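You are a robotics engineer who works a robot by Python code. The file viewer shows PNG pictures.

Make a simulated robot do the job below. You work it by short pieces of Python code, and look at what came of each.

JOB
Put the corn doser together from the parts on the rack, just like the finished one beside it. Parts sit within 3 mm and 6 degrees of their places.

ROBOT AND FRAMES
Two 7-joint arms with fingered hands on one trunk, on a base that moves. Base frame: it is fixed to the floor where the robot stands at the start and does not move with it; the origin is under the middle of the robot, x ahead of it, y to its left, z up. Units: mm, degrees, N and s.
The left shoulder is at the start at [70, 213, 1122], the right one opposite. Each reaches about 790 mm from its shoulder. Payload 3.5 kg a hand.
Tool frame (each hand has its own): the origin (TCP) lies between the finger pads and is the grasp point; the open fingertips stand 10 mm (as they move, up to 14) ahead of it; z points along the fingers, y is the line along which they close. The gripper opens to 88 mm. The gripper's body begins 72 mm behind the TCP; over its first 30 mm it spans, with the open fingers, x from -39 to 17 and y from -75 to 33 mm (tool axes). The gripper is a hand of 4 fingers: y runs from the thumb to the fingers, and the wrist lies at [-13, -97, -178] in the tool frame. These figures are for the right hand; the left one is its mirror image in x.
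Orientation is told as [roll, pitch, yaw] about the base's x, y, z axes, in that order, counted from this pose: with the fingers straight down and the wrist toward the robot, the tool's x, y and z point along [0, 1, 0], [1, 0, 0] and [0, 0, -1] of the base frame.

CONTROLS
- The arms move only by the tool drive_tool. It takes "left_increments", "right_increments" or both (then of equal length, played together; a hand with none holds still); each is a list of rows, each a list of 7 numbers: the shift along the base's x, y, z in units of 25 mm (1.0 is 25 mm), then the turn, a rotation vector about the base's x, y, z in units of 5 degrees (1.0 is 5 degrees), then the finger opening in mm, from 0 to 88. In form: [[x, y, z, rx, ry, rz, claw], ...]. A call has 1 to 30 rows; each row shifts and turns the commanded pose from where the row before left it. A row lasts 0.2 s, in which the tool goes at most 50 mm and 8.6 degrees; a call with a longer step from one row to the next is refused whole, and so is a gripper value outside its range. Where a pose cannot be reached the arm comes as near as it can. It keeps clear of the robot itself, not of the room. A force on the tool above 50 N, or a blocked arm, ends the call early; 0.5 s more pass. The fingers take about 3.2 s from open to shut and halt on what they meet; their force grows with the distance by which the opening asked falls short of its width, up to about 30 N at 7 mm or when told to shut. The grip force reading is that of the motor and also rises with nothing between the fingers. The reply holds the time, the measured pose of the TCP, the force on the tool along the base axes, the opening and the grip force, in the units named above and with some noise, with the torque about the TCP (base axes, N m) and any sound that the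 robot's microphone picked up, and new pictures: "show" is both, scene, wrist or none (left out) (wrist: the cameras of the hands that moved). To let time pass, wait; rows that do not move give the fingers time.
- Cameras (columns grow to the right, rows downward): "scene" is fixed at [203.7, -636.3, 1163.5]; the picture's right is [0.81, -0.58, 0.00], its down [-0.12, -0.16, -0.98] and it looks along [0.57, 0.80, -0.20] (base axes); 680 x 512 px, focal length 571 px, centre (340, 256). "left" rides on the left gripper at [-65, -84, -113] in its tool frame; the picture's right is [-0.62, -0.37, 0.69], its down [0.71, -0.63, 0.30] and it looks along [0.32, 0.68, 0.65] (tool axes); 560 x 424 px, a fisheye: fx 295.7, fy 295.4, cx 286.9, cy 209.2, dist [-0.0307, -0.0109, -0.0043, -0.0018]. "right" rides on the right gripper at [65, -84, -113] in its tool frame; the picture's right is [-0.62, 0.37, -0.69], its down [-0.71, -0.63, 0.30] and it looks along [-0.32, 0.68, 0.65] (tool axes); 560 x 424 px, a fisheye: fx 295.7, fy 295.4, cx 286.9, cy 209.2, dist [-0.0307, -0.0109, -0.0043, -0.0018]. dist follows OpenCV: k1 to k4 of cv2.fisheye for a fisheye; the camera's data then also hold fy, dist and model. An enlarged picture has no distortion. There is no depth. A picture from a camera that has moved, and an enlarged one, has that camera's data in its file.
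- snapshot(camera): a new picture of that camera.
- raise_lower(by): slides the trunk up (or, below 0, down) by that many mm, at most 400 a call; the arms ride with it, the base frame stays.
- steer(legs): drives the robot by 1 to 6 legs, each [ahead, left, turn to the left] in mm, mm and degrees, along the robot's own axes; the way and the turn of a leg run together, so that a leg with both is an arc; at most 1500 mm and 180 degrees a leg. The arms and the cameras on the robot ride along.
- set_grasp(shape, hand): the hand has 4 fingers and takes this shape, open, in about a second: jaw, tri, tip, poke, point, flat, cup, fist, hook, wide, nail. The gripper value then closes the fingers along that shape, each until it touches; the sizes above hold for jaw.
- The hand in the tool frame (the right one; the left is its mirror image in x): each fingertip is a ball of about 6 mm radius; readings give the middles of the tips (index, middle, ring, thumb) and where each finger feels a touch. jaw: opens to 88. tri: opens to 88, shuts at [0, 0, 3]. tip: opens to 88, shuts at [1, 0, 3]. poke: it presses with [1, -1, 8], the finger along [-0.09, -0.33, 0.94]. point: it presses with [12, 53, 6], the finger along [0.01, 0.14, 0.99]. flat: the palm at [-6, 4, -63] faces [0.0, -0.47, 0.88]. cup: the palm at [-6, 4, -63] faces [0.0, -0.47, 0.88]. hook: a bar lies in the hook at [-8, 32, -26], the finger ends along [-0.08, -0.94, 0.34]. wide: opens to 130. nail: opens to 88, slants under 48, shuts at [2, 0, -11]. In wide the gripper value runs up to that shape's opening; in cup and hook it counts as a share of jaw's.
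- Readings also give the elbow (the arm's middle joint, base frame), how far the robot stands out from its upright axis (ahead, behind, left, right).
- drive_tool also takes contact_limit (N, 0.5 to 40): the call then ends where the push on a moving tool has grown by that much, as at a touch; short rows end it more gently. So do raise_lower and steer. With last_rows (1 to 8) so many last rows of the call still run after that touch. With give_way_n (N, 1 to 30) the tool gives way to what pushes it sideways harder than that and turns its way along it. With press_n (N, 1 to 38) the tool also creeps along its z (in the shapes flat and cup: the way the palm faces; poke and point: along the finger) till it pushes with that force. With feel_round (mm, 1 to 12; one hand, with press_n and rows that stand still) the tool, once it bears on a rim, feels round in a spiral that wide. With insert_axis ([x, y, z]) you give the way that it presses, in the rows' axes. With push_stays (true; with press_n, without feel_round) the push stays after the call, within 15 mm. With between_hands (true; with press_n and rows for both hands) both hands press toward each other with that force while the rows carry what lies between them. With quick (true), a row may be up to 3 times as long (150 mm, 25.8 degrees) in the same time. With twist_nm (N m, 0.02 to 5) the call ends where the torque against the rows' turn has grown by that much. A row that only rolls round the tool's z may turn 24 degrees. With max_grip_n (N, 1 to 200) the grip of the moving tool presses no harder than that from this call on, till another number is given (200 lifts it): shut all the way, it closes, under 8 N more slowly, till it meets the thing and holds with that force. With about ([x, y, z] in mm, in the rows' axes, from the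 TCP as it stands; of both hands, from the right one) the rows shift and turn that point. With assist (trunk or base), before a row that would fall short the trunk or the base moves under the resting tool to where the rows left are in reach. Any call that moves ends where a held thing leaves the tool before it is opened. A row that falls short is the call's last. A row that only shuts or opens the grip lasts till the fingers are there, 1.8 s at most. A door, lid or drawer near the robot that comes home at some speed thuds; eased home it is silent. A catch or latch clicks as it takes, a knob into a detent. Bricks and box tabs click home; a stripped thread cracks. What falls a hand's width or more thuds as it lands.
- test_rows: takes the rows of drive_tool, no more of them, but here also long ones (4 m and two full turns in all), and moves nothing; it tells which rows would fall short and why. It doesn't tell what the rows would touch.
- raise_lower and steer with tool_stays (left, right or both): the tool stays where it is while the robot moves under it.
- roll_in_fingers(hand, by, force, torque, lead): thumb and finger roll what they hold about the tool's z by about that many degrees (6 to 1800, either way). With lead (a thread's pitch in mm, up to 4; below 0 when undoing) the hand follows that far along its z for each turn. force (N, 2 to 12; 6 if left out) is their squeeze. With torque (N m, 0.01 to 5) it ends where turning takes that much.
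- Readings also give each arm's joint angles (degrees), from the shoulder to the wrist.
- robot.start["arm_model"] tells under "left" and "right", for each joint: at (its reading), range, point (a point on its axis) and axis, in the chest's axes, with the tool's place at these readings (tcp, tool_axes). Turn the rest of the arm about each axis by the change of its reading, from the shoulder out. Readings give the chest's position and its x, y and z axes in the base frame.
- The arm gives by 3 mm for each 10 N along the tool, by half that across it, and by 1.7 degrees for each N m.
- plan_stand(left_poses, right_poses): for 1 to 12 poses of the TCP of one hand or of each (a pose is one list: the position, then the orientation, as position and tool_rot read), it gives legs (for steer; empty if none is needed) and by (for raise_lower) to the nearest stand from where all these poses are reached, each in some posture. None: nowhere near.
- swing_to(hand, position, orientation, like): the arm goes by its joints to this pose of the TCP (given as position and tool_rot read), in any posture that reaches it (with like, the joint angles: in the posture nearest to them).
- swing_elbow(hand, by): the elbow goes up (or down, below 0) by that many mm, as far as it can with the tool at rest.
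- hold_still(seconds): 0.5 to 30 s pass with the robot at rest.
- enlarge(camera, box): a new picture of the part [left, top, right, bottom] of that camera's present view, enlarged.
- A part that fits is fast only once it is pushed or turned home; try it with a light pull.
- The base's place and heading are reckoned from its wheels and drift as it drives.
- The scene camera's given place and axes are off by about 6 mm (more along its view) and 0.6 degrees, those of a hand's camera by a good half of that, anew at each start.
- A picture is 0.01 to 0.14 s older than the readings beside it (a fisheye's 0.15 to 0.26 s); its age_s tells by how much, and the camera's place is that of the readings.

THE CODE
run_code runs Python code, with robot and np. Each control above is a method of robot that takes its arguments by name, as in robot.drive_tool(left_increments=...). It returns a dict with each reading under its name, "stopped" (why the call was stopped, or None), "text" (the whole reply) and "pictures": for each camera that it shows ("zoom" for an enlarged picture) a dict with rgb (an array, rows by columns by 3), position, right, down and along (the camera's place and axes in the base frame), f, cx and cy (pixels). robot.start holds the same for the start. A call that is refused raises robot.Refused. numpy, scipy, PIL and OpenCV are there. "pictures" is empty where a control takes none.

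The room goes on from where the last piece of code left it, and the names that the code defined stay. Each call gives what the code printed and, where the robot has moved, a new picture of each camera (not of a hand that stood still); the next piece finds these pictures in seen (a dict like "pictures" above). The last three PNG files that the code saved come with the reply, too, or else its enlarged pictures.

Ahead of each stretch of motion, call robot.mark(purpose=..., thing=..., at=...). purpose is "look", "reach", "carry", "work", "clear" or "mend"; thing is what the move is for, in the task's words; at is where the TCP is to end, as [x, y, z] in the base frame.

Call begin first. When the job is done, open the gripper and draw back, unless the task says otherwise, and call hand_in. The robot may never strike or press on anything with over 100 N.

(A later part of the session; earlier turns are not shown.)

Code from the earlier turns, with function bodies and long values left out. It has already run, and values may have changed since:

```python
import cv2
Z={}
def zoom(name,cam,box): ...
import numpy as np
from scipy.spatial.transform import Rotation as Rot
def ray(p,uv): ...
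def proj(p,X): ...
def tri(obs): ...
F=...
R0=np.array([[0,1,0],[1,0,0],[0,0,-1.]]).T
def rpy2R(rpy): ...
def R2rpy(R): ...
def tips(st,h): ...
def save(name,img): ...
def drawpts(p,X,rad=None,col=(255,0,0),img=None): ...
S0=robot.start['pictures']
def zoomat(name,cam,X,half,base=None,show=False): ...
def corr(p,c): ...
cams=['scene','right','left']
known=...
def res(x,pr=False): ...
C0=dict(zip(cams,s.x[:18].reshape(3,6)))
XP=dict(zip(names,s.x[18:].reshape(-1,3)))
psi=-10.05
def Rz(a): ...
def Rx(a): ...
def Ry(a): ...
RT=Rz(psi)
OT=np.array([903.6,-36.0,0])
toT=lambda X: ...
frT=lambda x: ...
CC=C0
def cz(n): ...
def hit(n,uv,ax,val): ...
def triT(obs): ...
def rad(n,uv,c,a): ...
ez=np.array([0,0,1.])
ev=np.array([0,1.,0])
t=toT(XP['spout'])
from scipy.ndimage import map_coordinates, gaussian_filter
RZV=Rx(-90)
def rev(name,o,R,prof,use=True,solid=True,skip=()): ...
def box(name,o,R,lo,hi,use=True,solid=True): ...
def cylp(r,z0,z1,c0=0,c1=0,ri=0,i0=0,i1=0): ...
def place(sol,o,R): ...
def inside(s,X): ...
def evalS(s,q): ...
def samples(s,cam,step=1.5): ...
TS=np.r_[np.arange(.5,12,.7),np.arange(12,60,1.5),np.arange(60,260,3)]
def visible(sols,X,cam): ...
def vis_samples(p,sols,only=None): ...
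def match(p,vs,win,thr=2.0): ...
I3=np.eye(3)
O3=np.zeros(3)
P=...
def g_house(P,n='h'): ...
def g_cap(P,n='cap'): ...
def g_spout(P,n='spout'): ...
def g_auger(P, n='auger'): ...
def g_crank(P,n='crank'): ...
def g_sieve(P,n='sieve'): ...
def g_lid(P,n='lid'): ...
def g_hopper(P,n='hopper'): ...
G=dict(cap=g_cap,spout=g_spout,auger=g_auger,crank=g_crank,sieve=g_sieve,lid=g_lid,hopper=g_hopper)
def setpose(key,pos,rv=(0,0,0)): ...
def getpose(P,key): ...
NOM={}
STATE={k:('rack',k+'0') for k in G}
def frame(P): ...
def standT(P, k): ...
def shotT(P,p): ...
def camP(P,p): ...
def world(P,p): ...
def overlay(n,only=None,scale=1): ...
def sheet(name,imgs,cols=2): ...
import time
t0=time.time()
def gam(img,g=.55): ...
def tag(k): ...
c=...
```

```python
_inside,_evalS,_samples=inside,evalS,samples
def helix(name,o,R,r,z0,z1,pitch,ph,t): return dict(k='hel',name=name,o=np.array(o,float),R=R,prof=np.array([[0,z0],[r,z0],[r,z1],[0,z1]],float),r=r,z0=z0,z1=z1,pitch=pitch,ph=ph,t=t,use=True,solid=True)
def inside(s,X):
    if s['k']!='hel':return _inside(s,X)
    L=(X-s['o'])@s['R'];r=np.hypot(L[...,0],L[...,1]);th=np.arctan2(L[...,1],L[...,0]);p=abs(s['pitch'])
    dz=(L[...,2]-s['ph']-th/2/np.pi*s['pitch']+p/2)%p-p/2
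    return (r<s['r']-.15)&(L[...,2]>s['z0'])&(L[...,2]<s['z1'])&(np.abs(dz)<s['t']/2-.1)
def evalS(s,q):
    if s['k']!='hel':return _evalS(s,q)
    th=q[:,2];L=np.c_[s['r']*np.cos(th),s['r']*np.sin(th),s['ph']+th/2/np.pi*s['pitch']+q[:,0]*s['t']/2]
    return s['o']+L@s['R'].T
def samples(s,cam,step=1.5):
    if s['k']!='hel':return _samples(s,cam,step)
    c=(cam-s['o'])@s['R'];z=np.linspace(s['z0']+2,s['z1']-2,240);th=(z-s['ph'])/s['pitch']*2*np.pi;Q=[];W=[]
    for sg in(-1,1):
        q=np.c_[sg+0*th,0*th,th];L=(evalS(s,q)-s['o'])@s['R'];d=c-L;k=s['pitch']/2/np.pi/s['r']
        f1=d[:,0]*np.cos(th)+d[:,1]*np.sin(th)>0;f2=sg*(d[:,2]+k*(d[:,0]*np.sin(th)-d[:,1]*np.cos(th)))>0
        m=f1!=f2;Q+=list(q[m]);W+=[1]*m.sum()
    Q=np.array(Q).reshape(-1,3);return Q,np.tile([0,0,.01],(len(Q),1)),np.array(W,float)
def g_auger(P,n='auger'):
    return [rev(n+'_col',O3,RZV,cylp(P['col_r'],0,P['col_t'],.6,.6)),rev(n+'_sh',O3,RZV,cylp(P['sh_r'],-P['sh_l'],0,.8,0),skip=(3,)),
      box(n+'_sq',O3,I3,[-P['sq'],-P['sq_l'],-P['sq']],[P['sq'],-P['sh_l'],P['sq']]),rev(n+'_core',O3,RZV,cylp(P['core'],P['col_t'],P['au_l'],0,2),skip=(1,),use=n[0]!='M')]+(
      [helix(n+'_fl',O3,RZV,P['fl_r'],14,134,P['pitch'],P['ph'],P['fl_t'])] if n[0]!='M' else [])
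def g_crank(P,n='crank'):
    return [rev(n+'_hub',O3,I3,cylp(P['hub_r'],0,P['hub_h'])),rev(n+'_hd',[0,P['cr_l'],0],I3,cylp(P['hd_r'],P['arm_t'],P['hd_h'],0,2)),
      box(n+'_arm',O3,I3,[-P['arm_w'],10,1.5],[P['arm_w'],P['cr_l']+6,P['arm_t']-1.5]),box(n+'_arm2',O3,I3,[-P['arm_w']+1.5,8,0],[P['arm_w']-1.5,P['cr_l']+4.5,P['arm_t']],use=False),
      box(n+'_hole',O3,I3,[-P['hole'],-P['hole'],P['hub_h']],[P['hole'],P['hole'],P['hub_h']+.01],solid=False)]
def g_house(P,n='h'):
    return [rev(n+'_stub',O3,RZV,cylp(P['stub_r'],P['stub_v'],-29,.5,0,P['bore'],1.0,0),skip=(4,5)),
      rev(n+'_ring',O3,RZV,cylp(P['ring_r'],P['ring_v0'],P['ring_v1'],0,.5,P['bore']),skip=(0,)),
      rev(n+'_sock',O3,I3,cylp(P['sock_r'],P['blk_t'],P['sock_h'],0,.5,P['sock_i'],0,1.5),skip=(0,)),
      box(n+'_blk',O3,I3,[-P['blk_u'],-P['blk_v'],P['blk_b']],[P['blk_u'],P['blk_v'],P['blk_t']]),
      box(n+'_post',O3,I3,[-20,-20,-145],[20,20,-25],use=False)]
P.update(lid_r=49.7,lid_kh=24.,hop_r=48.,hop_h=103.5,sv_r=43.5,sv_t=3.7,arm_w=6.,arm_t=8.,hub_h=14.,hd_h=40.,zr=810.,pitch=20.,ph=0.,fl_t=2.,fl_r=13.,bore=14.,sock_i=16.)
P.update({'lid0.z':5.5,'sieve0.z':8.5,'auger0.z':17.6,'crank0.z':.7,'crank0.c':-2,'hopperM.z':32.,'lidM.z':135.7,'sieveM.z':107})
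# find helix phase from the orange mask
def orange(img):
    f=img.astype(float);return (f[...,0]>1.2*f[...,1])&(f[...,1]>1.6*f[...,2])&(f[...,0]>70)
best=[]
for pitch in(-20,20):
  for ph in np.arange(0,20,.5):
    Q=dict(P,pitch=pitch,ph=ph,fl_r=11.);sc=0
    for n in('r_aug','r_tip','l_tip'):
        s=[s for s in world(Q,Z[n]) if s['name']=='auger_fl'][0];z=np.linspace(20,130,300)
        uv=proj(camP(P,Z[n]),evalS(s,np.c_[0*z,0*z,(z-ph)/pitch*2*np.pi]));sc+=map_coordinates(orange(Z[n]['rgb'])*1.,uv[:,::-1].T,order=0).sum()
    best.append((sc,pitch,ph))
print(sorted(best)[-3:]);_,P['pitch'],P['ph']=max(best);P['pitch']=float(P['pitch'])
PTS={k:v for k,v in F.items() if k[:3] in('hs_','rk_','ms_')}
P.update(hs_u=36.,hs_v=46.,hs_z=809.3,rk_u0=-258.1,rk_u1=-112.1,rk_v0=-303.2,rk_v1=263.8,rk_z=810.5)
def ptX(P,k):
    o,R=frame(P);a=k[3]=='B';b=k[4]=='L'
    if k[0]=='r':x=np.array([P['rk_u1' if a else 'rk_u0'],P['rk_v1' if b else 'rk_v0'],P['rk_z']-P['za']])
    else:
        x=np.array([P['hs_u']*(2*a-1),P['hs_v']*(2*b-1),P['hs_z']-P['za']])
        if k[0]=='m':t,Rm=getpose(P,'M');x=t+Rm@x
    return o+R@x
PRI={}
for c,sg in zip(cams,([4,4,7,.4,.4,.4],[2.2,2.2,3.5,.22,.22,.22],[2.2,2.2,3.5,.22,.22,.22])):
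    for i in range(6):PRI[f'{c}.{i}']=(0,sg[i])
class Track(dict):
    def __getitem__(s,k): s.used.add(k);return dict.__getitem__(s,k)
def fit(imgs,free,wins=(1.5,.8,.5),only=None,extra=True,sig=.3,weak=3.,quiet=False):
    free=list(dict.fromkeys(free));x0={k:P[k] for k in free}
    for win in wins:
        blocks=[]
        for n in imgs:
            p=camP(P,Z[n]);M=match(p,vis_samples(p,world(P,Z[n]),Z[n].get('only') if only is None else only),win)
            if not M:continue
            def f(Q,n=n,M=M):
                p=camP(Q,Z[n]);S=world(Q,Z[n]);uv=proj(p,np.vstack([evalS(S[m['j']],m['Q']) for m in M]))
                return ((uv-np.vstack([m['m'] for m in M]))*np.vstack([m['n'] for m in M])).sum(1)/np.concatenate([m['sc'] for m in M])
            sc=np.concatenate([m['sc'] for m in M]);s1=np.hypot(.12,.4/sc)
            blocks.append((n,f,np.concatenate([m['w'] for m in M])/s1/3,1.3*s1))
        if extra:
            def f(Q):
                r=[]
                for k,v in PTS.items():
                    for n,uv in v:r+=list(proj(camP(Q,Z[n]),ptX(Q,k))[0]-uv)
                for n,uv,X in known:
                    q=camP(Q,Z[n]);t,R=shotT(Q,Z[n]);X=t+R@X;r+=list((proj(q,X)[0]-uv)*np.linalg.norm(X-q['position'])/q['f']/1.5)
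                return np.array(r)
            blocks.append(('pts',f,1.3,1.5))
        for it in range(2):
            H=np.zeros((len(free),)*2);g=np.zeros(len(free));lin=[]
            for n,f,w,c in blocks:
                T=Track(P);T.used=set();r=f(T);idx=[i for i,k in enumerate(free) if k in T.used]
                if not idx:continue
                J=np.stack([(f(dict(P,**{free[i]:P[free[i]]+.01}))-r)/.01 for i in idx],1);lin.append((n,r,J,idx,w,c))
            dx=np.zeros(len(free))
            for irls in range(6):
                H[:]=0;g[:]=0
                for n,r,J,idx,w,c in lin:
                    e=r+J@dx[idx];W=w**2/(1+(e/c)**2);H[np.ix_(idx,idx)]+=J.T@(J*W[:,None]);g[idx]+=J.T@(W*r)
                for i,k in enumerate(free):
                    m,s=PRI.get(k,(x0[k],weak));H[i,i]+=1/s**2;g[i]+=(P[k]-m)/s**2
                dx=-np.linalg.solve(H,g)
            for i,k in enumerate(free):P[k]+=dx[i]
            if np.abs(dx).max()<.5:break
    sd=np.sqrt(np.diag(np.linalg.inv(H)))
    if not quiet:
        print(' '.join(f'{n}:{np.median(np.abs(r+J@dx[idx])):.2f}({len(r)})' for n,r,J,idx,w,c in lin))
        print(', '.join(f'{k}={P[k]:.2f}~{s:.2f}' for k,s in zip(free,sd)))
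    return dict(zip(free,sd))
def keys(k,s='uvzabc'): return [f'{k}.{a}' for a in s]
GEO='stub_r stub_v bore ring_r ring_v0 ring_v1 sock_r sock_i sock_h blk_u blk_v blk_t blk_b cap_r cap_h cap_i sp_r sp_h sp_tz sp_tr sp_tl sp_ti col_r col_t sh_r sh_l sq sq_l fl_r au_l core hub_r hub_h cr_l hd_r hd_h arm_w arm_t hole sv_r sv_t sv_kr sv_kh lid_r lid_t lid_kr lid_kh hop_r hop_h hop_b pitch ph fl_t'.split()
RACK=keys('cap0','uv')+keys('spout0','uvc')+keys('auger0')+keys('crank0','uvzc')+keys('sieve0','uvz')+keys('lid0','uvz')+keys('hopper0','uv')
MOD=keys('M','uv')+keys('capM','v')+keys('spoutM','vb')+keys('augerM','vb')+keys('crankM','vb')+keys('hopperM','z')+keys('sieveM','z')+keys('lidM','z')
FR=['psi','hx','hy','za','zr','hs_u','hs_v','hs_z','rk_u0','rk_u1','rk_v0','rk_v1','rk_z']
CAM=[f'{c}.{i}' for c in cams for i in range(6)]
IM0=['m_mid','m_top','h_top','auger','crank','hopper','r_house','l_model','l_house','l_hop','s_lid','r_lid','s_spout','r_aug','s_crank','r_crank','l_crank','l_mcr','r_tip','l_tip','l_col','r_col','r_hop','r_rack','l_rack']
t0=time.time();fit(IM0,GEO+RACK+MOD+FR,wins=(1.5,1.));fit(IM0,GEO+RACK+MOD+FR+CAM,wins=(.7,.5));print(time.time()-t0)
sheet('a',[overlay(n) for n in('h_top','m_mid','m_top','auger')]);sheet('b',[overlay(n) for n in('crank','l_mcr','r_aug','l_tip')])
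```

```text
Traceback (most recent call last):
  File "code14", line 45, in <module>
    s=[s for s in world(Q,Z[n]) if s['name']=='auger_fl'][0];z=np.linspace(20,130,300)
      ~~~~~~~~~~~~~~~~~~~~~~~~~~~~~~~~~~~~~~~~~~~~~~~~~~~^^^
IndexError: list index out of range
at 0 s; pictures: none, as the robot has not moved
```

```python
G.update(auger=g_auger,crank=g_crank)
best=[]
for pitch in(-20,20):
  for ph in np.arange(0,20,.5):
    Q=dict(P,pitch=pitch,ph=ph,fl_r=11.);sc=0
    for n in('r_aug','r_tip','l_tip'):
        s=[s for s in world(Q,Z[n]) if s['name']=='auger_fl'][0];z=np.linspace(20,130,300)
        uv=proj(camP(P,Z[n]),evalS(s,np.c_[0*z,0*z,(z-ph)/pitch*2*np.pi]));sc+=map_coordinates(orange(Z[n]['rgb'])*1.,uv[:,::-1].T,order=0).sum()
    best.append((sc,pitch,ph))
print(sorted(best)[-3:]);_,P['pitch'],P['ph']=max(best);P['pitch']=float(P['pitch'])
PTS={k:v for k,v in F.items() if k[:3] in('hs_','rk_','ms_')}
P.update(hs_u=36.,hs_v=46.,hs_z=809.3,rk_u0=-258.1,rk_u1=-112.1,rk_v0=-303.2,rk_v1=263.8,rk_z=810.5)
def ptX(P,k):
    o,R=frame(P);a=k[3]=='B';b=k[4]=='L'
    if k[0]=='r':x=np.array([P['rk_u1' if a else 'rk_u0'],P['rk_v1' if b else 'rk_v0'],P['rk_z']-P['za']])
    else:
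        x=np.array([P['hs_u']*(2*a-1),P['hs_v']*(2*b-1),P['hs_z']-P['za']])
        if k[0]=='m':t,Rm=getpose(P,'M');x=t+Rm@x
    return o+R@x
PRI={}
for c,sg in zip(cams,([4,4,7,.4,.4,.4],[2.2,2.2,3.5,.22,.22,.22],[2.2,2.2,3.5,.22,.22,.22])):
    for i in range(6):PRI[f'{c}.{i}']=(0,sg[i])
class Track(dict):
    def __getitem__(s,k): s.used.add(k);return dict.__getitem__(s,k)
def fit(imgs,free,wins=(1.5,.8,.5),only=None,extra=True,sig=.3,weak=3.,quiet=False):
    free=list(dict.fromkeys(free));x0={k:P[k] for k in free}
    for win in wins:
        blocks=[]
        for n in imgs:
            p=camP(P,Z[n]);M=match(p,vis_samples(p,world(P,Z[n]),Z[n].get('only') if only is None else only),win)
            if not M:continue
            def f(Q,n=n,M=M):
                p=camP(Q,Z[n]);S=world(Q,Z[n]);uv=proj(p,np.vstack([evalS(S[m['j']],m['Q']) for m in M]))
                return ((uv-np.vstack([m['m'] for m in M]))*np.vstack([m['n'] for m in M])).sum(1)/np.concatenate([m['sc'] for m in M])
            sc=np.concatenate([m['sc'] for m in M]);s1=np.hypot(.12,.4/sc)
            blocks.append((n,f,np.concatenate([m['w'] for m in M])/s1/3,1.3*s1))
        if extra:
            def f(Q):
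                r=[]
                for k,v in PTS.items():
                    for n,uv in v:r+=list(proj(camP(Q,Z[n]),ptX(Q,k))[0]-uv)
                for n,uv,X in known:
                    q=camP(Q,Z[n]);t,R=shotT(Q,Z[n]);X=t+R@X;r+=list((proj(q,X)[0]-uv)*np.linalg.norm(X-q['position'])/q['f']/1.5)
                return np.array(r)
            blocks.append(('pts',f,1.3,1.5))
        for it in range(2):
            H=np.zeros((len(free),)*2);g=np.zeros(len(free));lin=[]
            for n,f,w,c in blocks:
                T=Track(P);T.used=set();r=f(T);idx=[i for i,k in enumerate(free) if k in T.used]
                if not idx:continue
                J=np.stack([(f(dict(P,**{free[i]:P[free[i]]+.01}))-r)/.01 for i in idx],1);lin.append((n,r,J,idx,w,c))
            dx=np.zeros(len(free))
            for irls in range(6):
                H[:]=0;g[:]=0
                for n,r,J,idx,w,c in lin:
                    e=r+J@dx[idx];W=w**2/(1+(e/c)**2);H[np.ix_(idx,idx)]+=J.T@(J*W[:,None]);g[idx]+=J.T@(W*r)
                for i,k in enumerate(free):
                    m,s=PRI.get(k,(x0[k],weak));H[i,i]+=1/s**2;g[i]+=(P[k]-m)/s**2
                dx=-np.linalg.solve(H,g)
            for i,k in enumerate(free):P[k]+=dx[i]
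            if np.abs(dx).max()<.5 or len(free)>40:break
    sd=np.sqrt(np.diag(np.linalg.inv(H)))
    if not quiet:
        print(' '.join(f'{n}:{np.median(np.abs(r+J@dx[idx])):.2f}({len(r)})' for n,r,J,idx,w,c in lin))
        print(', '.join(f'{k}={P[k]:.2f}~{s:.2f}' for k,s in zip(free,sd)))
    return dict(zip(free,sd))
def keys(k,s='uvzabc'): return [f'{k}.{a}' for a in s]
GEO='stub_r stub_v bore ring_r ring_v0 ring_v1 sock_r sock_i sock_h blk_u blk_v blk_t blk_b cap_r cap_h cap_i sp_r sp_h sp_tz sp_tr sp_tl sp_ti col_r col_t sh_r sh_l sq sq_l fl_r au_l core hub_r hub_h cr_l hd_r hd_h arm_w arm_t hole sv_r sv_t sv_kr sv_kh lid_r lid_t lid_kr lid_kh hop_r hop_h hop_b pitch ph fl_t'.split()
RACK=keys('cap0','uv')+keys('spout0','uvc')+keys('auger0')+keys('crank0','uvzc')+keys('sieve0','uvz')+keys('lid0','uvz')+keys('hopper0','uv')
MOD=keys('M','uv')+keys('capM','v')+keys('spoutM','vb')+keys('augerM','vb')+keys('crankM','vb')+keys('hopperM','z')+keys('sieveM','z')+keys('lidM','z')
FR=['psi','hx','hy','za','zr','hs_u','hs_v','hs_z','rk_u0','rk_u1','rk_v0','rk_v1','rk_z']
CAM=[f'{c}.{i}' for c in cams for i in range(6)]
IM0=['m_mid','m_top','h_top','auger','crank','hopper','r_house','l_model','l_house','l_hop','s_lid','r_lid','s_spout','r_aug','s_crank','r_crank','l_crank','l_mcr','r_tip','l_tip','l_col','r_col','r_hop','r_rack','l_rack']
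t0=time.time();fit(IM0,GEO+RACK+MOD+FR,wins=(1.5,));print(time.time()-t0)
```

```text
[(np.float64(353.0), 20, np.float64(10.5)), (np.float64(355.0), 20, np.float64(9.5)), (np.float64(361.0), 20, np.float64(10.0))]
m_mid:0.26(1030) m_top:0.14(876) h_top:0.15(620) auger:0.22(735) crank:0.15(680) hopper:0.10(481) r_house:0.41(739) l_model:0.49(1231) l_house:0.28(763) l_hop:0.22(1009) s_lid:0.16(264) r_lid:0.26(277) s_spout:0.19(554) r_aug:0.26(629) s_crank:0.20(468) r_crank:0.31(444) l_crank:0.17(395) l_mcr:0.43(620) r_tip:0.31(470) l_tip:0.14(374) l_col:0.13(383) r_col:0.30(391) r_hop:0.63(1937) r_rack:0.32(1459) l_rack:0.22(1357) pts:0.38(66)
stub_r=17.77~0.10, stub_v=-44.18~0.11, bore=14.41~0.10, ring_r=17.94~0.06, ring_v0=86.46~0.11, ring_v1=100.01~0.10, sock_r=23.01~0.04, sock_i=15.45~0.13, sock_h=43.93~0.05, blk_u=23.18~0.09, blk_v=29.95~0.06, blk_t=24.08~0.06, blk_b=-25.58~0.09, cap_r=24.01~0.03, cap_h=23.11~0.07, cap_i=7.22~0.06, sp_r=22.90~0.04, sp_h=42.06~0.09, sp_tz=26.39~0.11, sp_tr=12.95~0.05, sp_tl=45.98~0.08, sp_ti=9.68~0.12, col_r=17.15~0.07, col_t=4.09~0.13, sh_r=6.51~0.06, sh_l=19.60~0.14, sq=3.99~0.05, sq_l=33.41~0.14, fl_r=12.96~0.05, au_l=138.79~0.12, core=4.49~0.04, hub_r=10.45~0.03, hub_h=14.61~0.09, cr_l=48.30~0.07, hd_r=7.85~0.03, hd_h=41.81~0.10, arm_w=6.65~0.06, arm_t=8.54~0.11, hole=4.24~0.05, sv_r=43.77~0.04, sv_t=3.59~0.07, sv_kr=7.86~0.05, sv_kh=20.74~0.10, lid_r=49.85~0.05, lid_t=4.02~0.08, lid_kr=10.71~0.06, lid_kh=23.45~0.12, hop_r=48.24~0.05, hop_h=103.17~0.08, hop_b=6.94~0.06, pitch=20.36~0.03, ph=9.31~0.16, fl_t=1.48~0.10, cap0.u=-161.58~0.07, cap0.v=-7.05~0.08, spout0.u=-167.51~0.09, spout0.v=-89.77~0.09, spout0.c=-9.68~0.15, auger0.u=-230.53~0.09, auger0.v=-119.96~0.13, auger0.z=18.24~0.08, auger0.a=0.10~0.05, auger0.b=0.62~1.50, auger0.c=0.00~0.04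, crank0.u=-232.83~0.07, crank0.v=50.67~0.11, crank0.z=0.50~0.10, crank0.c=-1.59~0.08, sieve0.u=-165.12~0.08, sieve0.v=105.52~0.09, sieve0.z=8.33~0.08, lid0.u=-177.50~0.13, lid0.v=-235.95~0.09, lid0.z=6.03~0.09, hopper0.u=-164.88~0.14, hopper0.v=215.46~0.15, M.u=30.63~0.16, M.v=401.11~0.09, capM.v=-31.66~0.10, spoutM.v=86.24~0.20, spoutM.b=0.20~0.26, augerM.v=-48.99~0.29, augerM.b=0.36~2.74, crankM.v=-68.43~0.11, crankM.b=-0.45~0.18, hopperM.z=32.96~0.10, sieveM.z=106.87~0.10, lidM.z=136.30~0.07, psi=-10.04~0.02, hx=903.88~0.06, hy=-36.26~0.05, za=949.43~0.04, zr=809.61~0.05, hs_u=36.30~0.14, hs_v=45.93~0.13, hs_z=809.13~0.13, rk_u0=-258.47~0.21, rk_u1=-112.45~0.19, rk_v0=-302.97~0.15, rk_v1=263.88~0.32, rk_z=810.50~0.14
5.449055194854736
at 0 s; pictures: none, as the robot has not moved
```

```python
IM0.remove('r_hop')
t0=time.time();fit(IM0,GEO+RACK+MOD+FR+CAM,wins=(1.2,1,.7,.5));print(time.time()-t0)
sheet('a',[overlay(n) for n in('h_top','m_mid','m_top','auger')]);sheet('b',[overlay(n) for n in('s_crank','l_mcr','r_aug','l_tip')])
```

```text
m_mid:0.08(979) m_top:0.08(798) h_top:0.06(618) auger:0.05(725) crank:0.06(675) hopper:0.06(477) r_house:0.14(710) l_model:0.16(1209) l_house:0.11(747) l_hop:0.12(1054) s_lid:0.07(245) r_lid:0.09(255) s_spout:0.05(552) r_aug:0.06(621) s_crank:0.07(457) r_crank:0.07(434) l_crank:0.08(383) l_mcr:0.14(582) r_tip:0.05(451) l_tip:0.06(355) l_col:0.06(402) r_col:0.06(403) r_rack:0.14(1396) l_rack:0.18(1337) pts:0.28(66)
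stub_r=17.99~0.08, stub_v=-44.22~0.13, bore=14.51~0.10, ring_r=18.03~0.06, ring_v0=86.48~0.20, ring_v1=100.09~0.22, sock_r=23.01~0.06, sock_i=16.26~0.10, sock_h=44.14~0.10, blk_u=23.16~0.10, blk_v=29.96~0.08, blk_t=24.06~0.07, blk_b=-25.91~0.09, cap_r=23.96~0.06, cap_h=23.19~0.08, cap_i=7.35~0.06, sp_r=22.96~0.06, sp_h=42.00~0.12, sp_tz=26.09~0.10, sp_tr=12.97~0.04, sp_tl=46.06~0.11, sp_ti=9.99~0.10, col_r=17.10~0.07, col_t=4.08~0.12, sh_r=6.48~0.05, sh_l=19.69~0.13, sq=4.03~0.05, sq_l=32.98~0.15, fl_r=13.22~0.04, au_l=138.75~0.30, core=5.06~0.03, hub_r=10.45~0.04, hub_h=14.65~0.08, cr_l=48.24~0.11, hd_r=7.93~0.03, hd_h=41.93~0.12, arm_w=6.91~0.05, arm_t=8.61~0.10, hole=4.26~0.04, sv_r=43.70~0.10, sv_t=3.73~0.06, sv_kr=7.90~0.05, sv_kh=20.90~0.10, lid_r=49.97~0.11, lid_t=4.03~0.08, lid_kr=10.85~0.05, lid_kh=23.67~0.13, hop_r=48.32~0.11, hop_h=103.26~0.22, hop_b=6.89~0.06, pitch=21.03~0.04, ph=6.63~0.12, fl_t=2.13~0.06, cap0.u=-161.69~0.33, cap0.v=-7.12~0.08, spout0.u=-167.48~0.35, spout0.v=-89.81~0.20, spout0.c=-9.68~0.11, auger0.u=-230.51~0.47, auger0.v=-119.98~0.28, auger0.z=18.18~0.08, auger0.a=0.05~0.04, auger0.b=0.25~1.23, auger0.c=0.01~0.03, crank0.u=-233.01~0.48, crank0.v=50.55~0.15, crank0.z=0.32~0.09, crank0.c=-1.75~0.07, sieve0.u=-165.34~0.34, sieve0.v=105.26~0.23, sieve0.z=8.34~0.07, lid0.u=-177.43~0.38, lid0.v=-236.08~0.49, lid0.z=6.01~0.09, hopper0.u=-165.30~0.36, hopper0.v=215.43~0.45, M.u=30.15~0.17, M.v=400.79~0.83, capM.v=-31.90~0.11, spoutM.v=85.87~0.29, spoutM.b=0.17~0.25, augerM.v=-48.99~3.00, augerM.b=0.36~3.00, crankM.v=-68.74~0.17, crankM.b=0.30~0.14, hopperM.z=33.06~0.12, sieveM.z=106.44~0.22, lidM.z=136.51~0.28, psi=-10.02~0.10, hx=904.44~1.03, hy=-36.91~0.90, za=950.24~0.65, zr=809.92~0.88, hs_u=36.07~0.14, hs_v=46.05~0.16, hs_z=809.94~0.89, rk_u0=-258.58~0.56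, rk_u1=-112.33~0.30, rk_v0=-303.41~0.63, rk_v1=263.39~0.62, rk_z=810.95~0.88, scene.0=3.40~1.11, scene.1=-3.20~0.51, scene.2=8.51~1.19, scene.3=0.01~0.01, scene.4=-0.02~0.10, scene.5=-0.51~0.03, right.0=-1.07~0.49, right.1=1.28~0.63, right.2=-2.48~0.64, right.3=0.05~0.08, right.4=0.11~0.05, right.5=-0.05~0.07, left.0=-1.65~0.83, left.1=0.28~0.73, left.2=4.99~0.68, left.3=0.35~0.07, left.4=-0.03~0.04, left.5=-0.17~0.07
18.08499765396118
at 0 s; pictures: a.png, b.png
```

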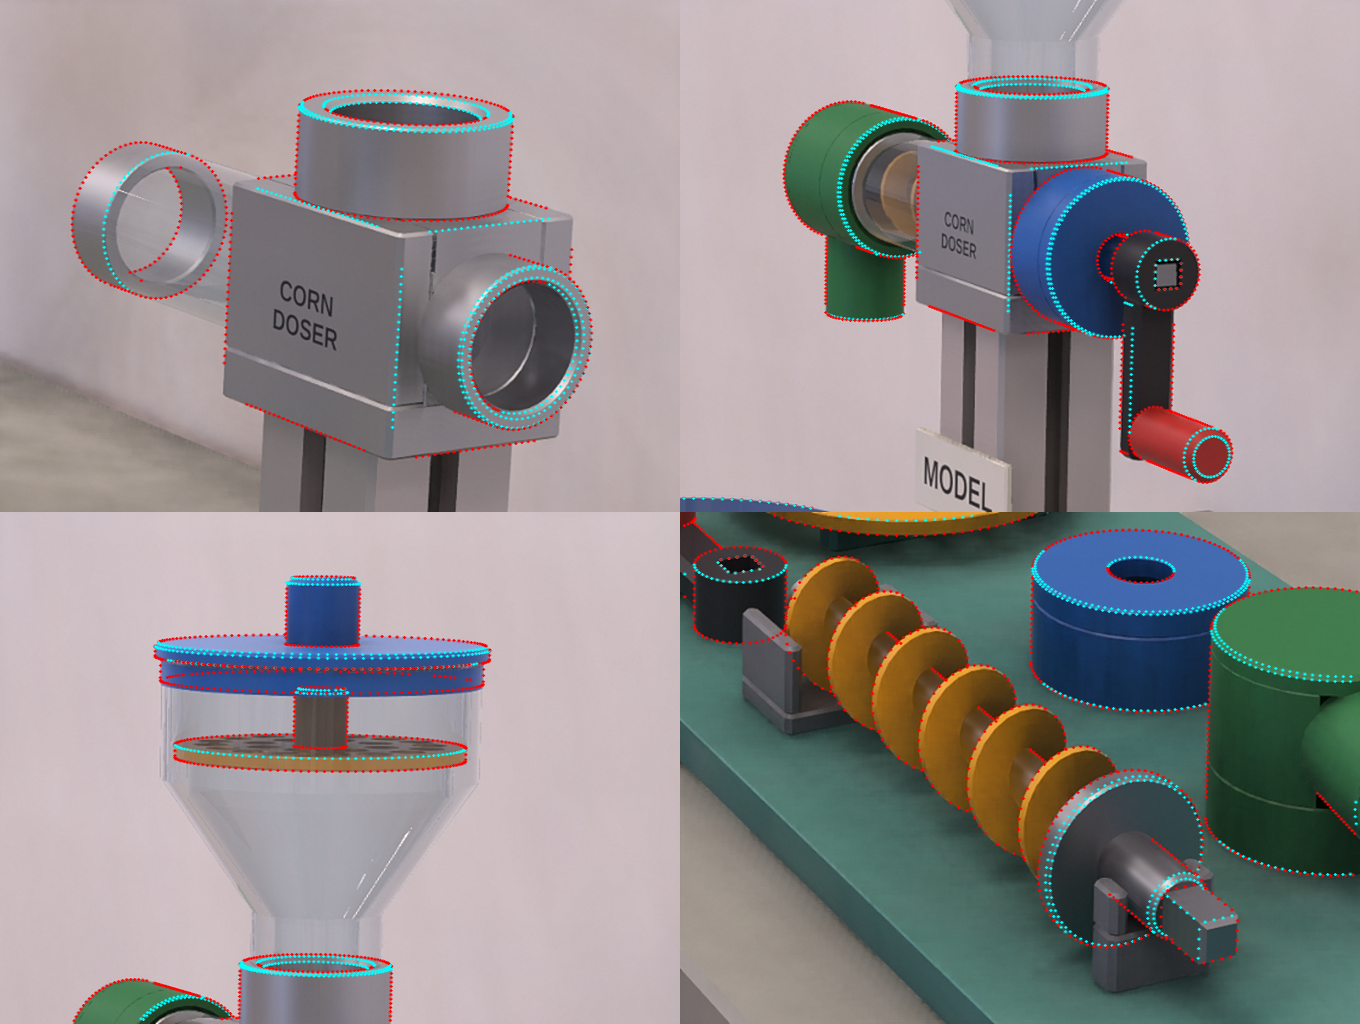

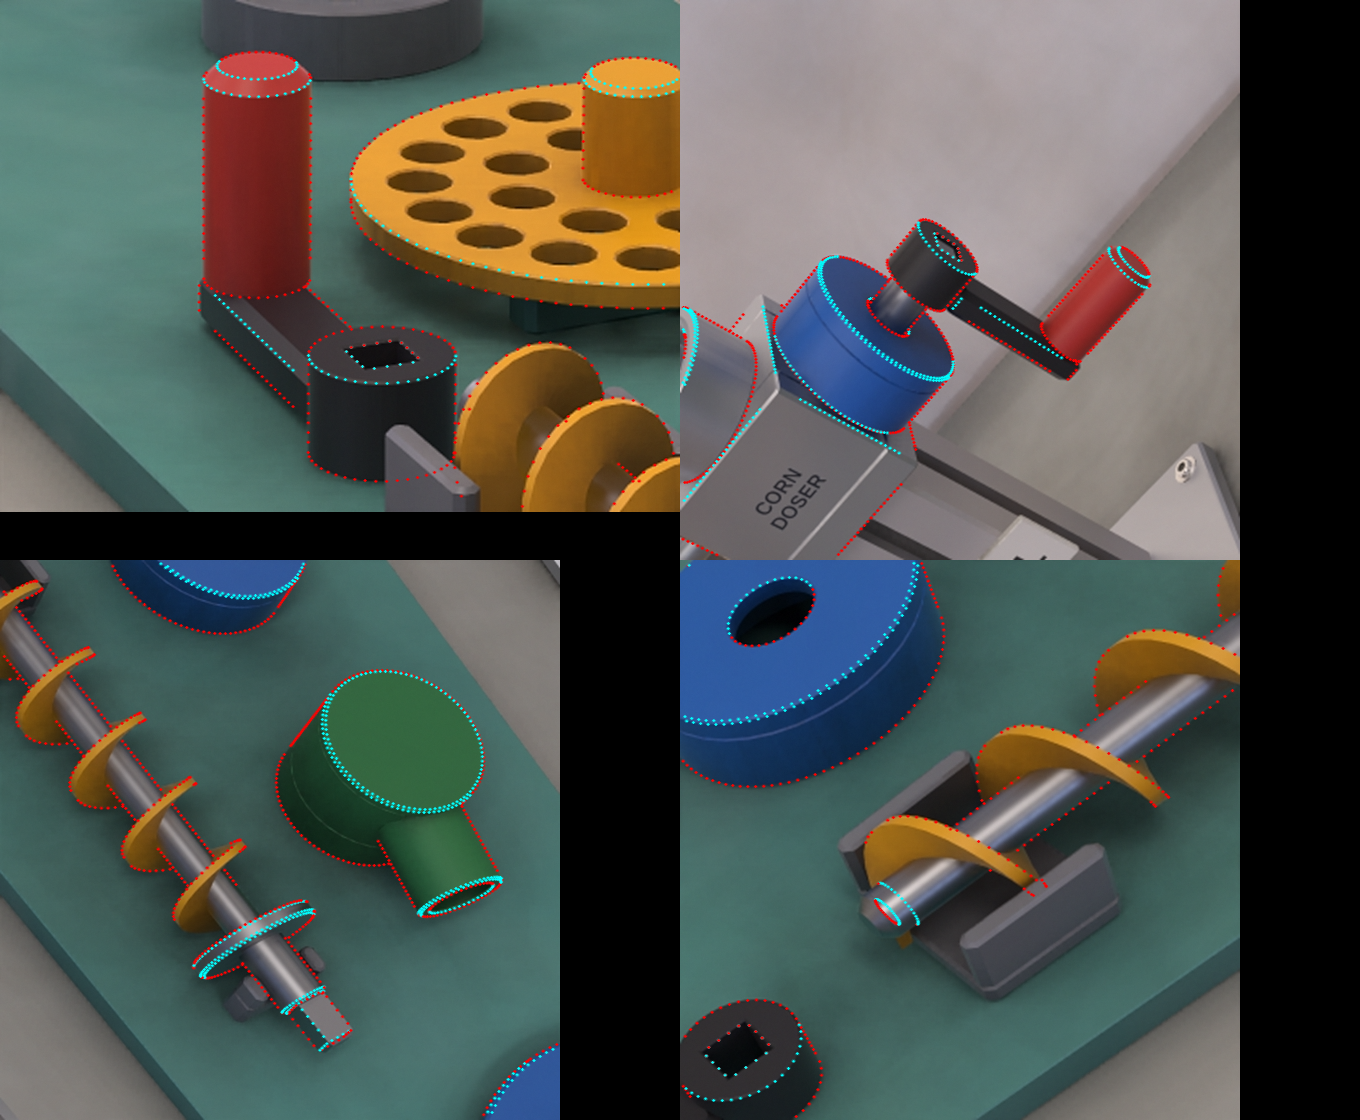

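```python
P['au_l']=142.;P['sq_l']=34.
fit(['auger','r_aug','r_tip','l_tip','l_col','r_col'],['au_l','sq_l','sh_l'],wins=(.8,.4),extra=False,only=['auger'])
def toT(X): o,R=frame(P);return (np.array(X)-o)@R
def frT(x): o,R=frame(P);return np.array(x)@R.T+o
def cz(n): return camP(P,Z[n])
for c in cams: Z['full_'+c]=dict(S0[c],cam=c);tag('full_'+c)
zt=-150
print('table edge',[hit('full_scene',uv,2,zt) for uv in[(206,296),(300,402),(390,506),(396,275),(679,392)]],hit('full_right',(192,328),2,zt))
print('table leg',hit('full_scene',(228,400),0,-260))
print('post',triT([('auger',(430,373)),('r_col',(842-560,872-560))]),triT([('auger',(517,353)),('r_col',(910-560,837-560))]))
AM=robot.start['arm_model']
def rod(a,t):
    K=np.array([[0,-a[2],a[1]],[a[2],0,-a[0]],[-a[1],a[0],0]]);return I3+np.sin(t)*K+(1-np.cos(t))*K@K
ARM={h:dict(at=np.array(m['at']),rng=np.array(m['range']),pt=np.array(m['point']),ax=np.array(m['axis'])/np.linalg.norm(m['axis'],axis=1)[:,None],tcp=np.array(m['tcp']),R=Rot.from_matrix(np.array(m['tool_axes']).T).as_matrix()) for h,m in AM.items()}
def fk(h,q):
    m=ARM[h];R=I3;t=O3;A=[];Pt=[]
    for i in range(7):
        A.append(R@m['ax'][i]);Pt.append(R@m['pt'][i]+t)
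        Ri=rod(m['ax'][i],np.radians(q[i]-m['at'][i]));t=t+R@(m['pt'][i]-Ri@m['pt'][i]);R=R@Ri
    return R@m['tcp']+t,R@m['R'],np.array(A),np.array(Pt)
def logR(R): return Rot.from_matrix(R).as_rotvec()
def ik(h,p,R,q0,n=60,k0=.15):
    m=ARM[h];q=np.array(q0,float);mid=m['rng'].mean(1);hw=np.diff(m['rng'],axis=1)[:,0]/2
    for it in range(n):
        x,Rx_,A,Pt=fk(h,q);e=np.r_[(p-x)/300,logR(R@Rx_.T)]
        J=np.r_[np.cross(A,x-Pt).T/300,A.T];s=(q-mid)/hw;w=np.ones(7)
        for _ in range(2):
            Jw=J*w;Ji=(Jw.T@np.linalg.inv(Jw@Jw.T+1e-4*np.eye(6)))*w[:,None]
            dq=Ji@e+((np.eye(7)-Ji@J)@(-k0*s**5*w) if it<n-4 else 0)
            w=np.where((np.abs(s)>.999)&(dq*s>0),1e-3,w)
        dq*=min(1,.35/max(np.abs(dq).max(),1e-9));q=np.clip(q+np.degrees(dq),m['rng'][:,0],m['rng'][:,1])
    x,Rx_,A,Pt=fk(h,q)
    return q,np.linalg.norm(p-x)+300*np.linalg.norm(logR(R@Rx_.T)),(hw-np.abs(q-mid)).min(),Pt
for h in ARM:
    x,R,A,Pt=fk(h,np.zeros(7));print(h,x,Pt,A,sep='\n')
```

```text
auger:0.05(328) r_aug:0.06(353) r_tip:0.05(231) l_tip:0.04(182) l_col:0.07(257) r_col:0.05(261)
au_l=142.06~0.10, sq_l=33.62~0.13, sh_l=19.70~0.11
table edge [array([-303.17,  592.84, -150.  ]), array([-305.23,   -9.11, -150.  ]), array([-308.16, -263.72, -150.  ]), array([ 215.85,  595.87, -150.  ]), array([ 218.39, -211.83, -150.  ])] [-300.42 -396.28 -150.  ]
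table leg [-260.    590.37 -420.06]
post (array([-239.88, -129.96, -120.05]), array([0.01, 0.01])) (array([-221.4 , -130.  , -119.95]), array([0.22, 0.22]))
left
[  39.57  200.42 -789.09]
[[  67.2   145.4     0.3 ]
 [  67.2   212.9     0.3 ]
 [  67.42  212.93  -88.26]
 [  39.05  212.93 -294.88]
 [  68.5   212.96 -516.45]
 [  68.7   212.99 -588.71]
 [  68.84  213.   -643.74]]
[[ 0. -1.  0.]
 [ 1.  0.  0.]
 [-0. -0.  1.]
 [-0.  1.  0.]
 [ 1.  0.  0.]
 [ 0. -1. -0.]
 [-0. -0.  1.]]
right
[  39.7  -200.22 -789.13]
[[  67.2  -145.4     0.3 ]
 [  67.2  -212.9     0.3 ]
 [  67.49 -212.89  -88.21]
 [  39.15 -212.87 -294.84]
 [  68.7  -212.84 -516.38]
 [  68.85 -212.82 -588.68]
 [  69.01 -212.81 -643.7 ]]
[[ 0. -1.  0.]
 [-1.  0. -0.]
 [ 0.  0. -1.]
 [-0.  1.  0.]
 [-1. -0. -0.]
 [ 0. -1. -0.]
 [ 0. -0. -1.]]
at 0 s; pictures: none, as the robot has not moved
```

```python
rng=np.random.default_rng(0)
ZR=P['zr']-P['za']
def rackpose(k): t,R=getpose(P,k+'0');return t+[0,0,P['zr']-P['za']],R
GOAL=dict(auger=(np.array([0,-48.,0]),I3),cap=(np.array([0,-32.,0]),Rx(90)),crank=(np.array([0,-68.5,0]),Ry(180)@Rx(90)),spout=(np.array([0,86.,0]),Ry(180)@Rx(-90)),
          hopper=(np.array([0,0,33.]),I3),sieve=(np.array([0,0,106.4]),I3),lid=(np.array([0,0,136.5]),I3))
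def solveT(h,stand,p,R,seeds=5):
    su,sv,hd,sz=stand;Rb=Rz(hd);pc=Rb.T@(p-[su,sv,sz]);Rc=Rb.T@R;out=[]
    m=ARM[h]
    for q0 in [m['at'],[60,50,30,80,0,0,0],[100,70,60,80,0,0,120],[100,70,60,80,0,0,-120],[30,30,0,90,0,0,60]][:seeds]:
        q,e,mg,Pt=ik(h,pc,Rc,q0,40)
        if e<2: out.append((mg,q,Rb@Pt[3]+[su,sv,sz]))
    return sorted(out,key=lambda a:-a[0])
def show(name,h,stand,p,R):
    o=solveT(h,stand,p,R);seen_=[]
    if not o:print(name,'none')
    for mg,q,el in o:
        if any(np.abs(q-s).max()<40 for s in seen_):continue
        seen_.append(q);print(name,round(mg),q.round(0),el.round(0))
def pair(k,h,stand,gp,gR,spin=I3,nm=''):
    t,R=rackpose(k);show(k+nm+' pick',h,stand,t+R@gp,R@gR)
    t,R=GOAL[k];R=R@spin;show(k+nm+' place',h,stand,t+R@gp,R@gR)
print(toT([0,0,1122]))
t0=time.time()
for stand in [(-620,0,0,250)]:
    pair('auger','right',stand,[0,36,0],R0)
    pair('cap','right',stand,[0,0,15],R0)
    for t in(-30,0,30):pair('crank','right',stand,[0,0,10],Rz(180)@R0@Ry(t),nm=f' 180 t{t}')
    for t in(-30,0,30):pair('crank','right',stand,[0,0,10],R0@Ry(t),nm=f' 0 t{t}')
    pair('crank','right',stand,[0,48,25],Rz(90)@R0,nm=' handle90')
    for d in(-150,180,-30):pair('spout','left',stand,[0,0,30],Rz(d)@R0,nm=f' {d}')
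    pair('hopper','left',stand,[0,0,98],Rz(-20)@R0)
    pair('sieve','left',stand,[0,0,14],Rz(-20)@R0)
    pair('lid','right',stand,[0,0,16],Rz(20)@R0)
print(time.time()-t0)
```

```text
[-897.08 -120.96  171.76]
auger pick 21 [100.   5.  44. 123.  62.  48.  27.] [-258. -220.  281.]
auger place 25 [ 99.   4.  70.  67.  59.  17. -27.] [-259. -207.  288.]
cap pick 23 [ 95.  -0.  53. 101.  59.  38.  11.] [-257. -189.  260.]
cap pick 0 [ 28.   3. 113.  96. -84.  83. 163.] [-405. -203.   -7.]
cap place 56 [ 60.  33.  83.  63. -27. -24. -13.] [-326. -348.  115.]
crank 180 t-30 pick 23 [ 79.   4.  71.  64.  61. -45. 146.] [-263. -206.  186.]
crank 180 t-30 pick 11 [  96.  -12.   10.   70.  -42.  -50. -146.] [-264. -146.  254.]
crank 180 t-30 place 64 [ 79.  42.  75.  80.   1.  -8. -27.] [-321. -390.  198.]
crank 180 t-30 place 52 [ 99.  29.  30.  78. -30.  -3.  -1.] [-287. -343.  267.]
crank 180 t0 pick 0 [  97.  -23.   21.   60.   -1.  -69. -147.] [-284.  -88.  256.]
crank 180 t0 pick 0 [ 90. -23.  39.  49.  52. -67. 172.] [-288.  -81.  227.]
crank 180 t0 place 57 [ 59.  36.  84.  62. -27. -28. -12.] [-333. -361.  117.]
crank 180 t30 pick none
crank 180 t30 place 26 [ 42.  12. 119.  28. -34. -59.  -3.] [-344. -247.   42.]
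crank 0 t-30 pick none
crank 0 t-30 place none
crank 0 t0 pick 5 [ 94. -18.  54. 101.  73.  35.  36.] [-278. -101.  253.]
crank 0 t0 place none
crank 0 t30 pick 28 [ 88.  11.  46. 116.  16.  59.  -2.] [-260. -246.  219.]
crank 0 t30 place none
crank handle90 pick 32 [ 88.   9.  61.  95.  24.   2. -95.] [-258. -234.  229.]
crank handle90 place 32 [ 80.  20.  50.  34.  -7. -65.  76.] [-275. -291.  181.]
spout -150 pick 0 [  81.  -23.   21.   24.  -17.  -84. -117.] [-293.   88.  181.]
spout -150 place 62 [ 80.  40.  58.  69. -22. -25.  23.] [-319.  386.  193.]
spout 180 pick none
spout 180 place 57 [ 58.  39.  86.  60. -27. -33. -11.] [-342.  375.  119.]
spout -30 pick 30 [ 84.   7.  69.  94.  40.  32. -53.] [-259.  223.  212.]
spout -30 place none
hopper pick 20 [103.  62.  59. 124.  39.  27. -60.] [-395.  463.  272.]
hopper pick 20 [132.  25.   2. 124.  -6.  23. -43.] [-335.  337.  408.]
hopper place 30 [116.   7.  68.  68.  54.  -6. -43.] [-283.  222.  372.]
sieve pick 29 [ 88.  38.  60. 115.  34.  41. -50.] [-305.  374.  229.]
sieve place 30 [115.   7.  68.  69.  54.  -4. -43.] [-280.  224.  366.]
lid pick 26 [ 91.  64.  53. 118.  21.  29. -75.] [-401. -467.  237.]
lid pick 26 [116.  26.  -2. 118. -18.  29. -52.] [-303. -343.  343.]
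lid place 29 [119.   6.  67.  67.  55.  -9. -43.] [-288. -218.  384.]
2.066685914993286
at 0 s; pictures: none, as the robot has not moved
```

```python
def best(h,stand,p,R,seeds):
    su,sv,hd,sz=stand;Rb=Rz(hd);pc=Rb.T@(p-[su,sv,sz]);Rc=Rb.T@R;b=-9
    for q0 in seeds:
        q,e,mg,Pt=ik(h,pc,Rc,q0,30)
        if e<2:b=max(b,mg)
    return b
SD=[[90,30,60,80,0,0,-20]];SP=[[80,10,60,70,50,-45,140]];SM=[[96,0,10,70,-40,-50,-140]]
def mp(k,h,stand,gp,gR,seeds=SD):
    t,R=rackpose(k);a=best(h,stand,t+R@gp,R@gR,seeds);t,R=GOAL[k];return [a,best(h,stand,t+R@gp,R@gR,SD)]
t0=time.time()
for su in(-660,-600,-550):
  for sv in(-80,0,60):
    for sz in(172,250,320):
        s=(su,sv,0,sz)
        r=mp('auger','right',s,[0,36,0],R0)+mp('cap','right',s,[0,0,15],R0)+mp('crank','right',s,[0,0,10],Rz(168)@R0@Ry(-20),SP)+mp('crank','right',s,[0,0,10],Rz(168)@R0@Ry(-20),SM)[:1]
        r+=mp('spout','left',s,[0,0,30],Rz(205)@R0@Ry(35),SP)+mp('spout','left',s,[0,0,30],Rz(205)@R0@Ry(35),SM)[:1]+mp('hopper','left',s,[0,0,98],Rz(-30)@R0)+mp('lid','right',s,[0,0,16],Rz(30)@R0)
        print(s,np.round(r).astype(int))
print(time.time()-t0)
print([hit('full_right',(44,370),2,z-950)+[897,121,950] for z in(100,250,400)],[hit('full_left',(535,310),2,z-950)+[897,121,950] for z in(100,250,400)])
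```

```text
(-660, -80, 0, 172) [19 -9 12 45  6 50  6 18 43 25 34 31 27  2]
(-660, -80, 0, 250) [20 -9 14 36  0 46  3 23 36 23 37 35 35  6]
(-660, -80, 0, 320) [25 -9 15 -9 -9 39  0 17 -9 20 43 35 45  8]
(-660, 0, 0, 172) [18 17 25 55 12 59 13 15 51 17 28 19 30 17]
(-660, 0, 0, 250) [28 18 26 40 15 54 10 11 45 14 31 23 37 22]
(-660, 0, 0, 320) [38 16 27 -9 10 40  9 -9 31 -9 38 24 47 24]
(-660, 60, 0, 172) [14 28 31 55 13 63 16  4 45  9 27  7 34 27]
(-660, 60, 0, 250) [23 28 36 36 16 53 14 -9 43  3 30 11 41 31]
(-660, 60, 0, 320) [33 26 36 -9 20 35 14 -9 33 -9 37 13 52 33]
(-600, -80, 0, 172) [10 10  8 54  1 55  7 16 61 22 21 37 14 14]
(-600, -80, 0, 250) [10 11 10 48 12 56  3 22 66 19 24 43 22 18]
(-600, -80, 0, 320) [12 10 16 39  5 50  0 25 58 18 31 44 33 19]
(-600, 0, 0, 172) [ 6 24 20 55  0 55 13 14 61 16 14 30 17 29]
(-600, 0, 0, 250) [17 24 21 48  9 63  9 20 61 13 18 32 25 32]
(-600, 0, 0, 320) [21 24 27 43 18 59  7 17 57 11 25 32 35 32]
(-600, 60, 0, 172) [ 1 33 22 54  1 58 16 16 57 10 13 20 22 36]
(-600, 60, 0, 250) [12 34 28 46 10 66 13 12 55  7 17 22 29 41]
(-600, 60, 0, 320) [24 33 37 42 20 64 11  5 51  6 24 23 40 41]
(-550, -80, 0, 172) [ 1 13  3 48 -9 42  9  7 55 20 11 33  4 21]
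(-550, -80, 0, 250) [ 0 13  4 47  3 49  5 17 59 17 15 40 13 23]
(-550, -80, 0, 320) [ 4 14 11 43 15 57  2 27 66 15 22 43 24 24]
(-550, 0, 0, 172) [-9 27 13 47 -9 41 14  5 50 15  3 36  7 34]
(-550, 0, 0, 250) [ 5 26 13 46  1 49 11 16 54 12  8 37 16 37]
(-550, 0, 0, 320) [22 26 16 41 13 59  7 25 61 10 16 36 27 37]
(-550, 60, 0, 172) [-9 30 12 49 -9 44 17  6 49 11  1 26 12 32]
(-550, 60, 0, 250) [ 5 33 21 45  3 51 13 17 53  7  6 27 21 39]
(-550, 60, 0, 320) [17 36 24 39 14 62 10 16 59  5 14 27 31 44]
5.1144092082977295
[array([ 159.27, -207.75,  100.  ]), array([ 191.1 , -192.86,  250.  ]), array([ 222.92, -177.96,  400.  ])] [array([347.21, 146.71, 100.  ]), array([355.1 , 157.08, 250.  ]), array([363.  , 167.46, 400.  ])]
at 0 s; pictures: none, as the robot has not moved
```

```python
LAST=dict(robot.start);LOG=[]
def upd(r,h=None,full=False):
    LAST.update({k:v for k,v in r.items() if k!='pictures'});LOG.append({k:v for k,v in r.items() if k!='pictures'})
    if full or h is None: print(r['text'])
    else:
        o='left' if h=='right' else 'right'
        print('\n'.join(l for l in r['text'].split('\n') if not l.startswith((o+'_','chest axes','stands out','robot x','trunk'))))
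    return r
t,R=rackpose('auger')
robot.mark(purpose='reach',thing='auger',at=[float(v) for v in frT(t+[0,36,0])])
upd(robot.steer(legs=[[273,92,-10]]))
upd(robot.raise_lower(by=85));
```

```text
clock: 2.6
left_position: [833.5, 187.3, 1111.5]
left_tool_rot: [-0.1, 0.3, -10.3]
left_wrist_force: [1.6, 0.4, -0.6]
left_moment: [0.03, 0.01, 0.0]
left_gripper_width: 87.6
left_grip_force: 0.0
left_shape: jaw
left_fingertips: [[-5.7, 49.4, 2.5], [8.9, 50.1, 2.7], [22.8, 49.7, -0.4], [0.2, -49.8, 1.0]]
left_joint angles: [160.7, 29.7, 34.9, 106.4, 47.6, -18.4, -20.7]
left_elbow: [522.2, 376.6, 1365.2]
right_position: [722.4, -237.6, 1219.9]
right_tool_rot: [0.0, 0.3, -10.4]
right_wrist_force: [0.0, 0.0, 0.4]
right_moment: [-0.01, 0.01, 0.05]
right_gripper_width: 87.7
right_grip_force: 0.0
right_shape: jaw
right_fingertips: [[4.8, 48.9, 2.0], [-9.3, 49.8, 3.3], [-23.4, 49.4, 0.3], [-0.7, -49.6, 0.8]]
right_joint angles: [165.5, 31.3, 47.6, 93.5, 68.2, -30.9, -34.2]
right_elbow: [373.6, -300.9, 1373.5]
trunk travel left (down, up): [-686.0, 154.0]
robot x, y, heading: [285.4, 70.9, -10.1]
stands out: [584.0, 265.0, 420.0, 426.0]
chest position: [288.6, 69.7, 1122.6]
chest axes: [[0.9839, -0.1787, -0.0035], [0.1787, 0.9839, 0.0], [0.0035, -0.0006, 1.0]]
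clock: 4.2
left_position: [833.2, 188.7, 1196.7]
left_tool_rot: [-0.1, 0.3, -10.3]
left_wrist_force: [0.1, 0.7, -0.3]
left_moment: [-0.02, 0.0, 0.0]
left_gripper_width: 87.6
left_grip_force: 0.0
left_shape: jaw
left_fingertips: [[-5.7, 49.4, 2.5], [8.9, 50.1, 2.7], [22.8, 49.7, -0.4], [0.2, -49.8, 1.0]]
left_joint angles: [160.7, 29.7, 34.8, 106.5, 47.5, -18.2, -20.6]
left_elbow: [516.8, 379.8, 1449.0]
right_position: [723.4, -236.2, 1304.3]
right_tool_rot: [0.0, 0.3, -10.4]
right_wrist_force: [-0.4, 0.4, 0.5]
right_moment: [0.01, -0.02, -0.02]
right_gripper_width: 87.7
right_grip_force: 0.1
right_shape: jaw
right_fingertips: [[4.8, 48.9, 2.0], [-9.3, 49.8, 3.3], [-23.4, 49.4, 0.3], [-0.7, -49.6, 0.8]]
right_joint angles: [165.5, 31.4, 47.5, 93.5, 68.0, -30.9, -34.1]
right_elbow: [372.9, -298.3, 1456.8]
trunk travel left (down, up): [-771.0, 69.0]
robot x, y, heading: [285.4, 70.9, -10.1]
stands out: [584.0, 265.0, 420.0, 426.0]
chest position: [287.3, 69.9, 1207.5]
chest axes: [[0.9839, -0.1787, -0.0027], [0.1787, 0.9839, 0.0001], [0.0026, -0.0006, 1.0]]
at 4 s; pictures: scene, right, left
```

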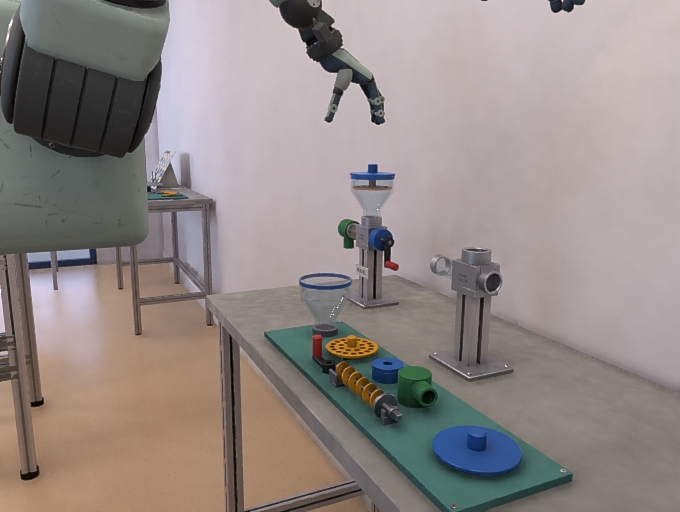

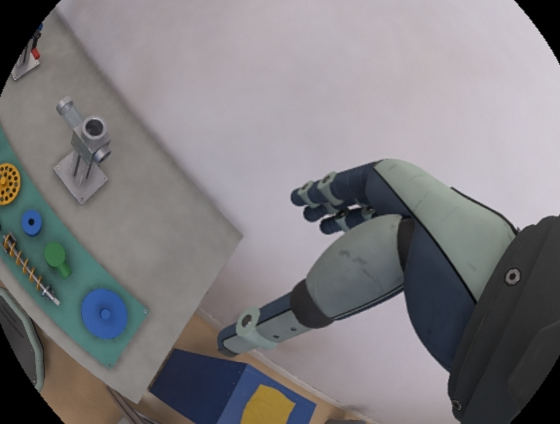

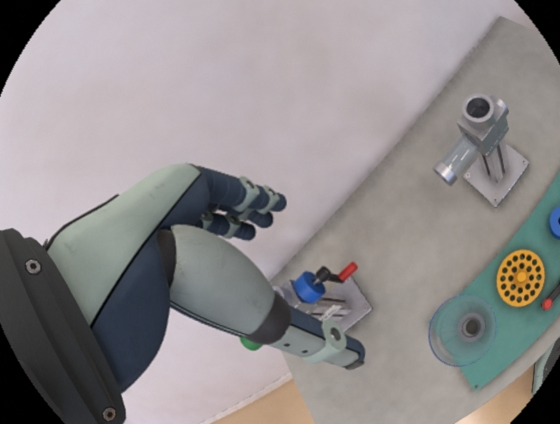

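```python
print(seen['scene']['position'],seen['scene']['along']*100)
def camR(p):
    U,_,Vt=np.linalg.svd(np.array([p['right'],p['down'],p['along']]).T);return U@Vt
for s,pp in((robot.start,S0),(LAST,seen)):
    for h in('right','left'):
        R=rpy2R(s[h+'_tool_rot']);print(h,(pp[h]['position']-s[h+'_position'])@R,np.degrees(logR(R.T@camR(pp[h]))))
for a in 'xyzabc':P['st0.'+a]=0.
PRI.update({'st0.x':(0,8),'st0.y':(0,8),'st0.c':(0,.8)})
def camP(P,p):
    q=corr(p,np.array([P[f"{p['cam']}.{i}"] for i in range(6)]))
    t,R=shotT(P,p) if p['cam']!='scene' else standT(P,0)
    q['position']=t+R@q['position']
    for a in('right','down','along'):q[a]=R@q[a]
    return q
NS=[0];CUR={}
def newshot():
    NS[0]+=1
    CUR['pics']={c:robot.snapshot(camera=c)['pictures'][c] for c in cams}
    CUR['tool']={h:(np.array(LAST[h+'_position']),rpy2R(LAST[h+'_tool_rot'])) for h in('left','right')}
    CUR['shots']={h:f'sh{NS[0]}{h[0]}' for h in('left','right')}
    for k in CUR['shots'].values():
        setpose(k,O3)
        for a in 'uvz':PRI[f'{k}.{a}']=(0,.35)
        for a in 'abc':PRI[f'{k}.{a}']=(0,.08)
def grab(cam,xT,half,only=None,M=False):
    n=f'{cam[0]}{NS[0]}_{len(Z)}';z=zoomat(n,cam,frT(xT),half,CUR['pics'])
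    z.update(state=dict(STATE),cache={},stand=1,tool=CUR['tool'],shots=CUR['shots'],shot=CUR['shots'].get(cam),only=only,withM=M,tips={h:np.array(LAST[h+'_fingertips']) for h in('left','right')})
    return n
newshot()
I1=[grab('right',[0,25,10],80,['h_']),grab('right',[-200,-70,-120],90),grab('right',[-177,-236,-125],70),grab('left',[0,25,10],80,['h_']),grab('left',[-190,85,-125],75),grab('left',[-165,215,-50],65),grab('left',[30,340,-10],70,['Mcrank','Mcap','Mauger'],True)]
sheet('a',[overlay(n) for n in I1[:6]],3)
```

```text
[ 203.7 -636.3 1163.5] [ 57.15  79.53 -20.22]
right [  65.1   -84.3  -112.47] [-44.84  43.81 128.51]
left [ -65.4   -84.   -113.05] [ -45.11  -43.69 -128.38]
right [  66.59  -84.29 -112.86] [-45.04  43.78 128.29]
left [ -67.29  -84.55 -113.84] [ -45.11  -43.82 -128.35]
at 4 s; pictures: a.png
```

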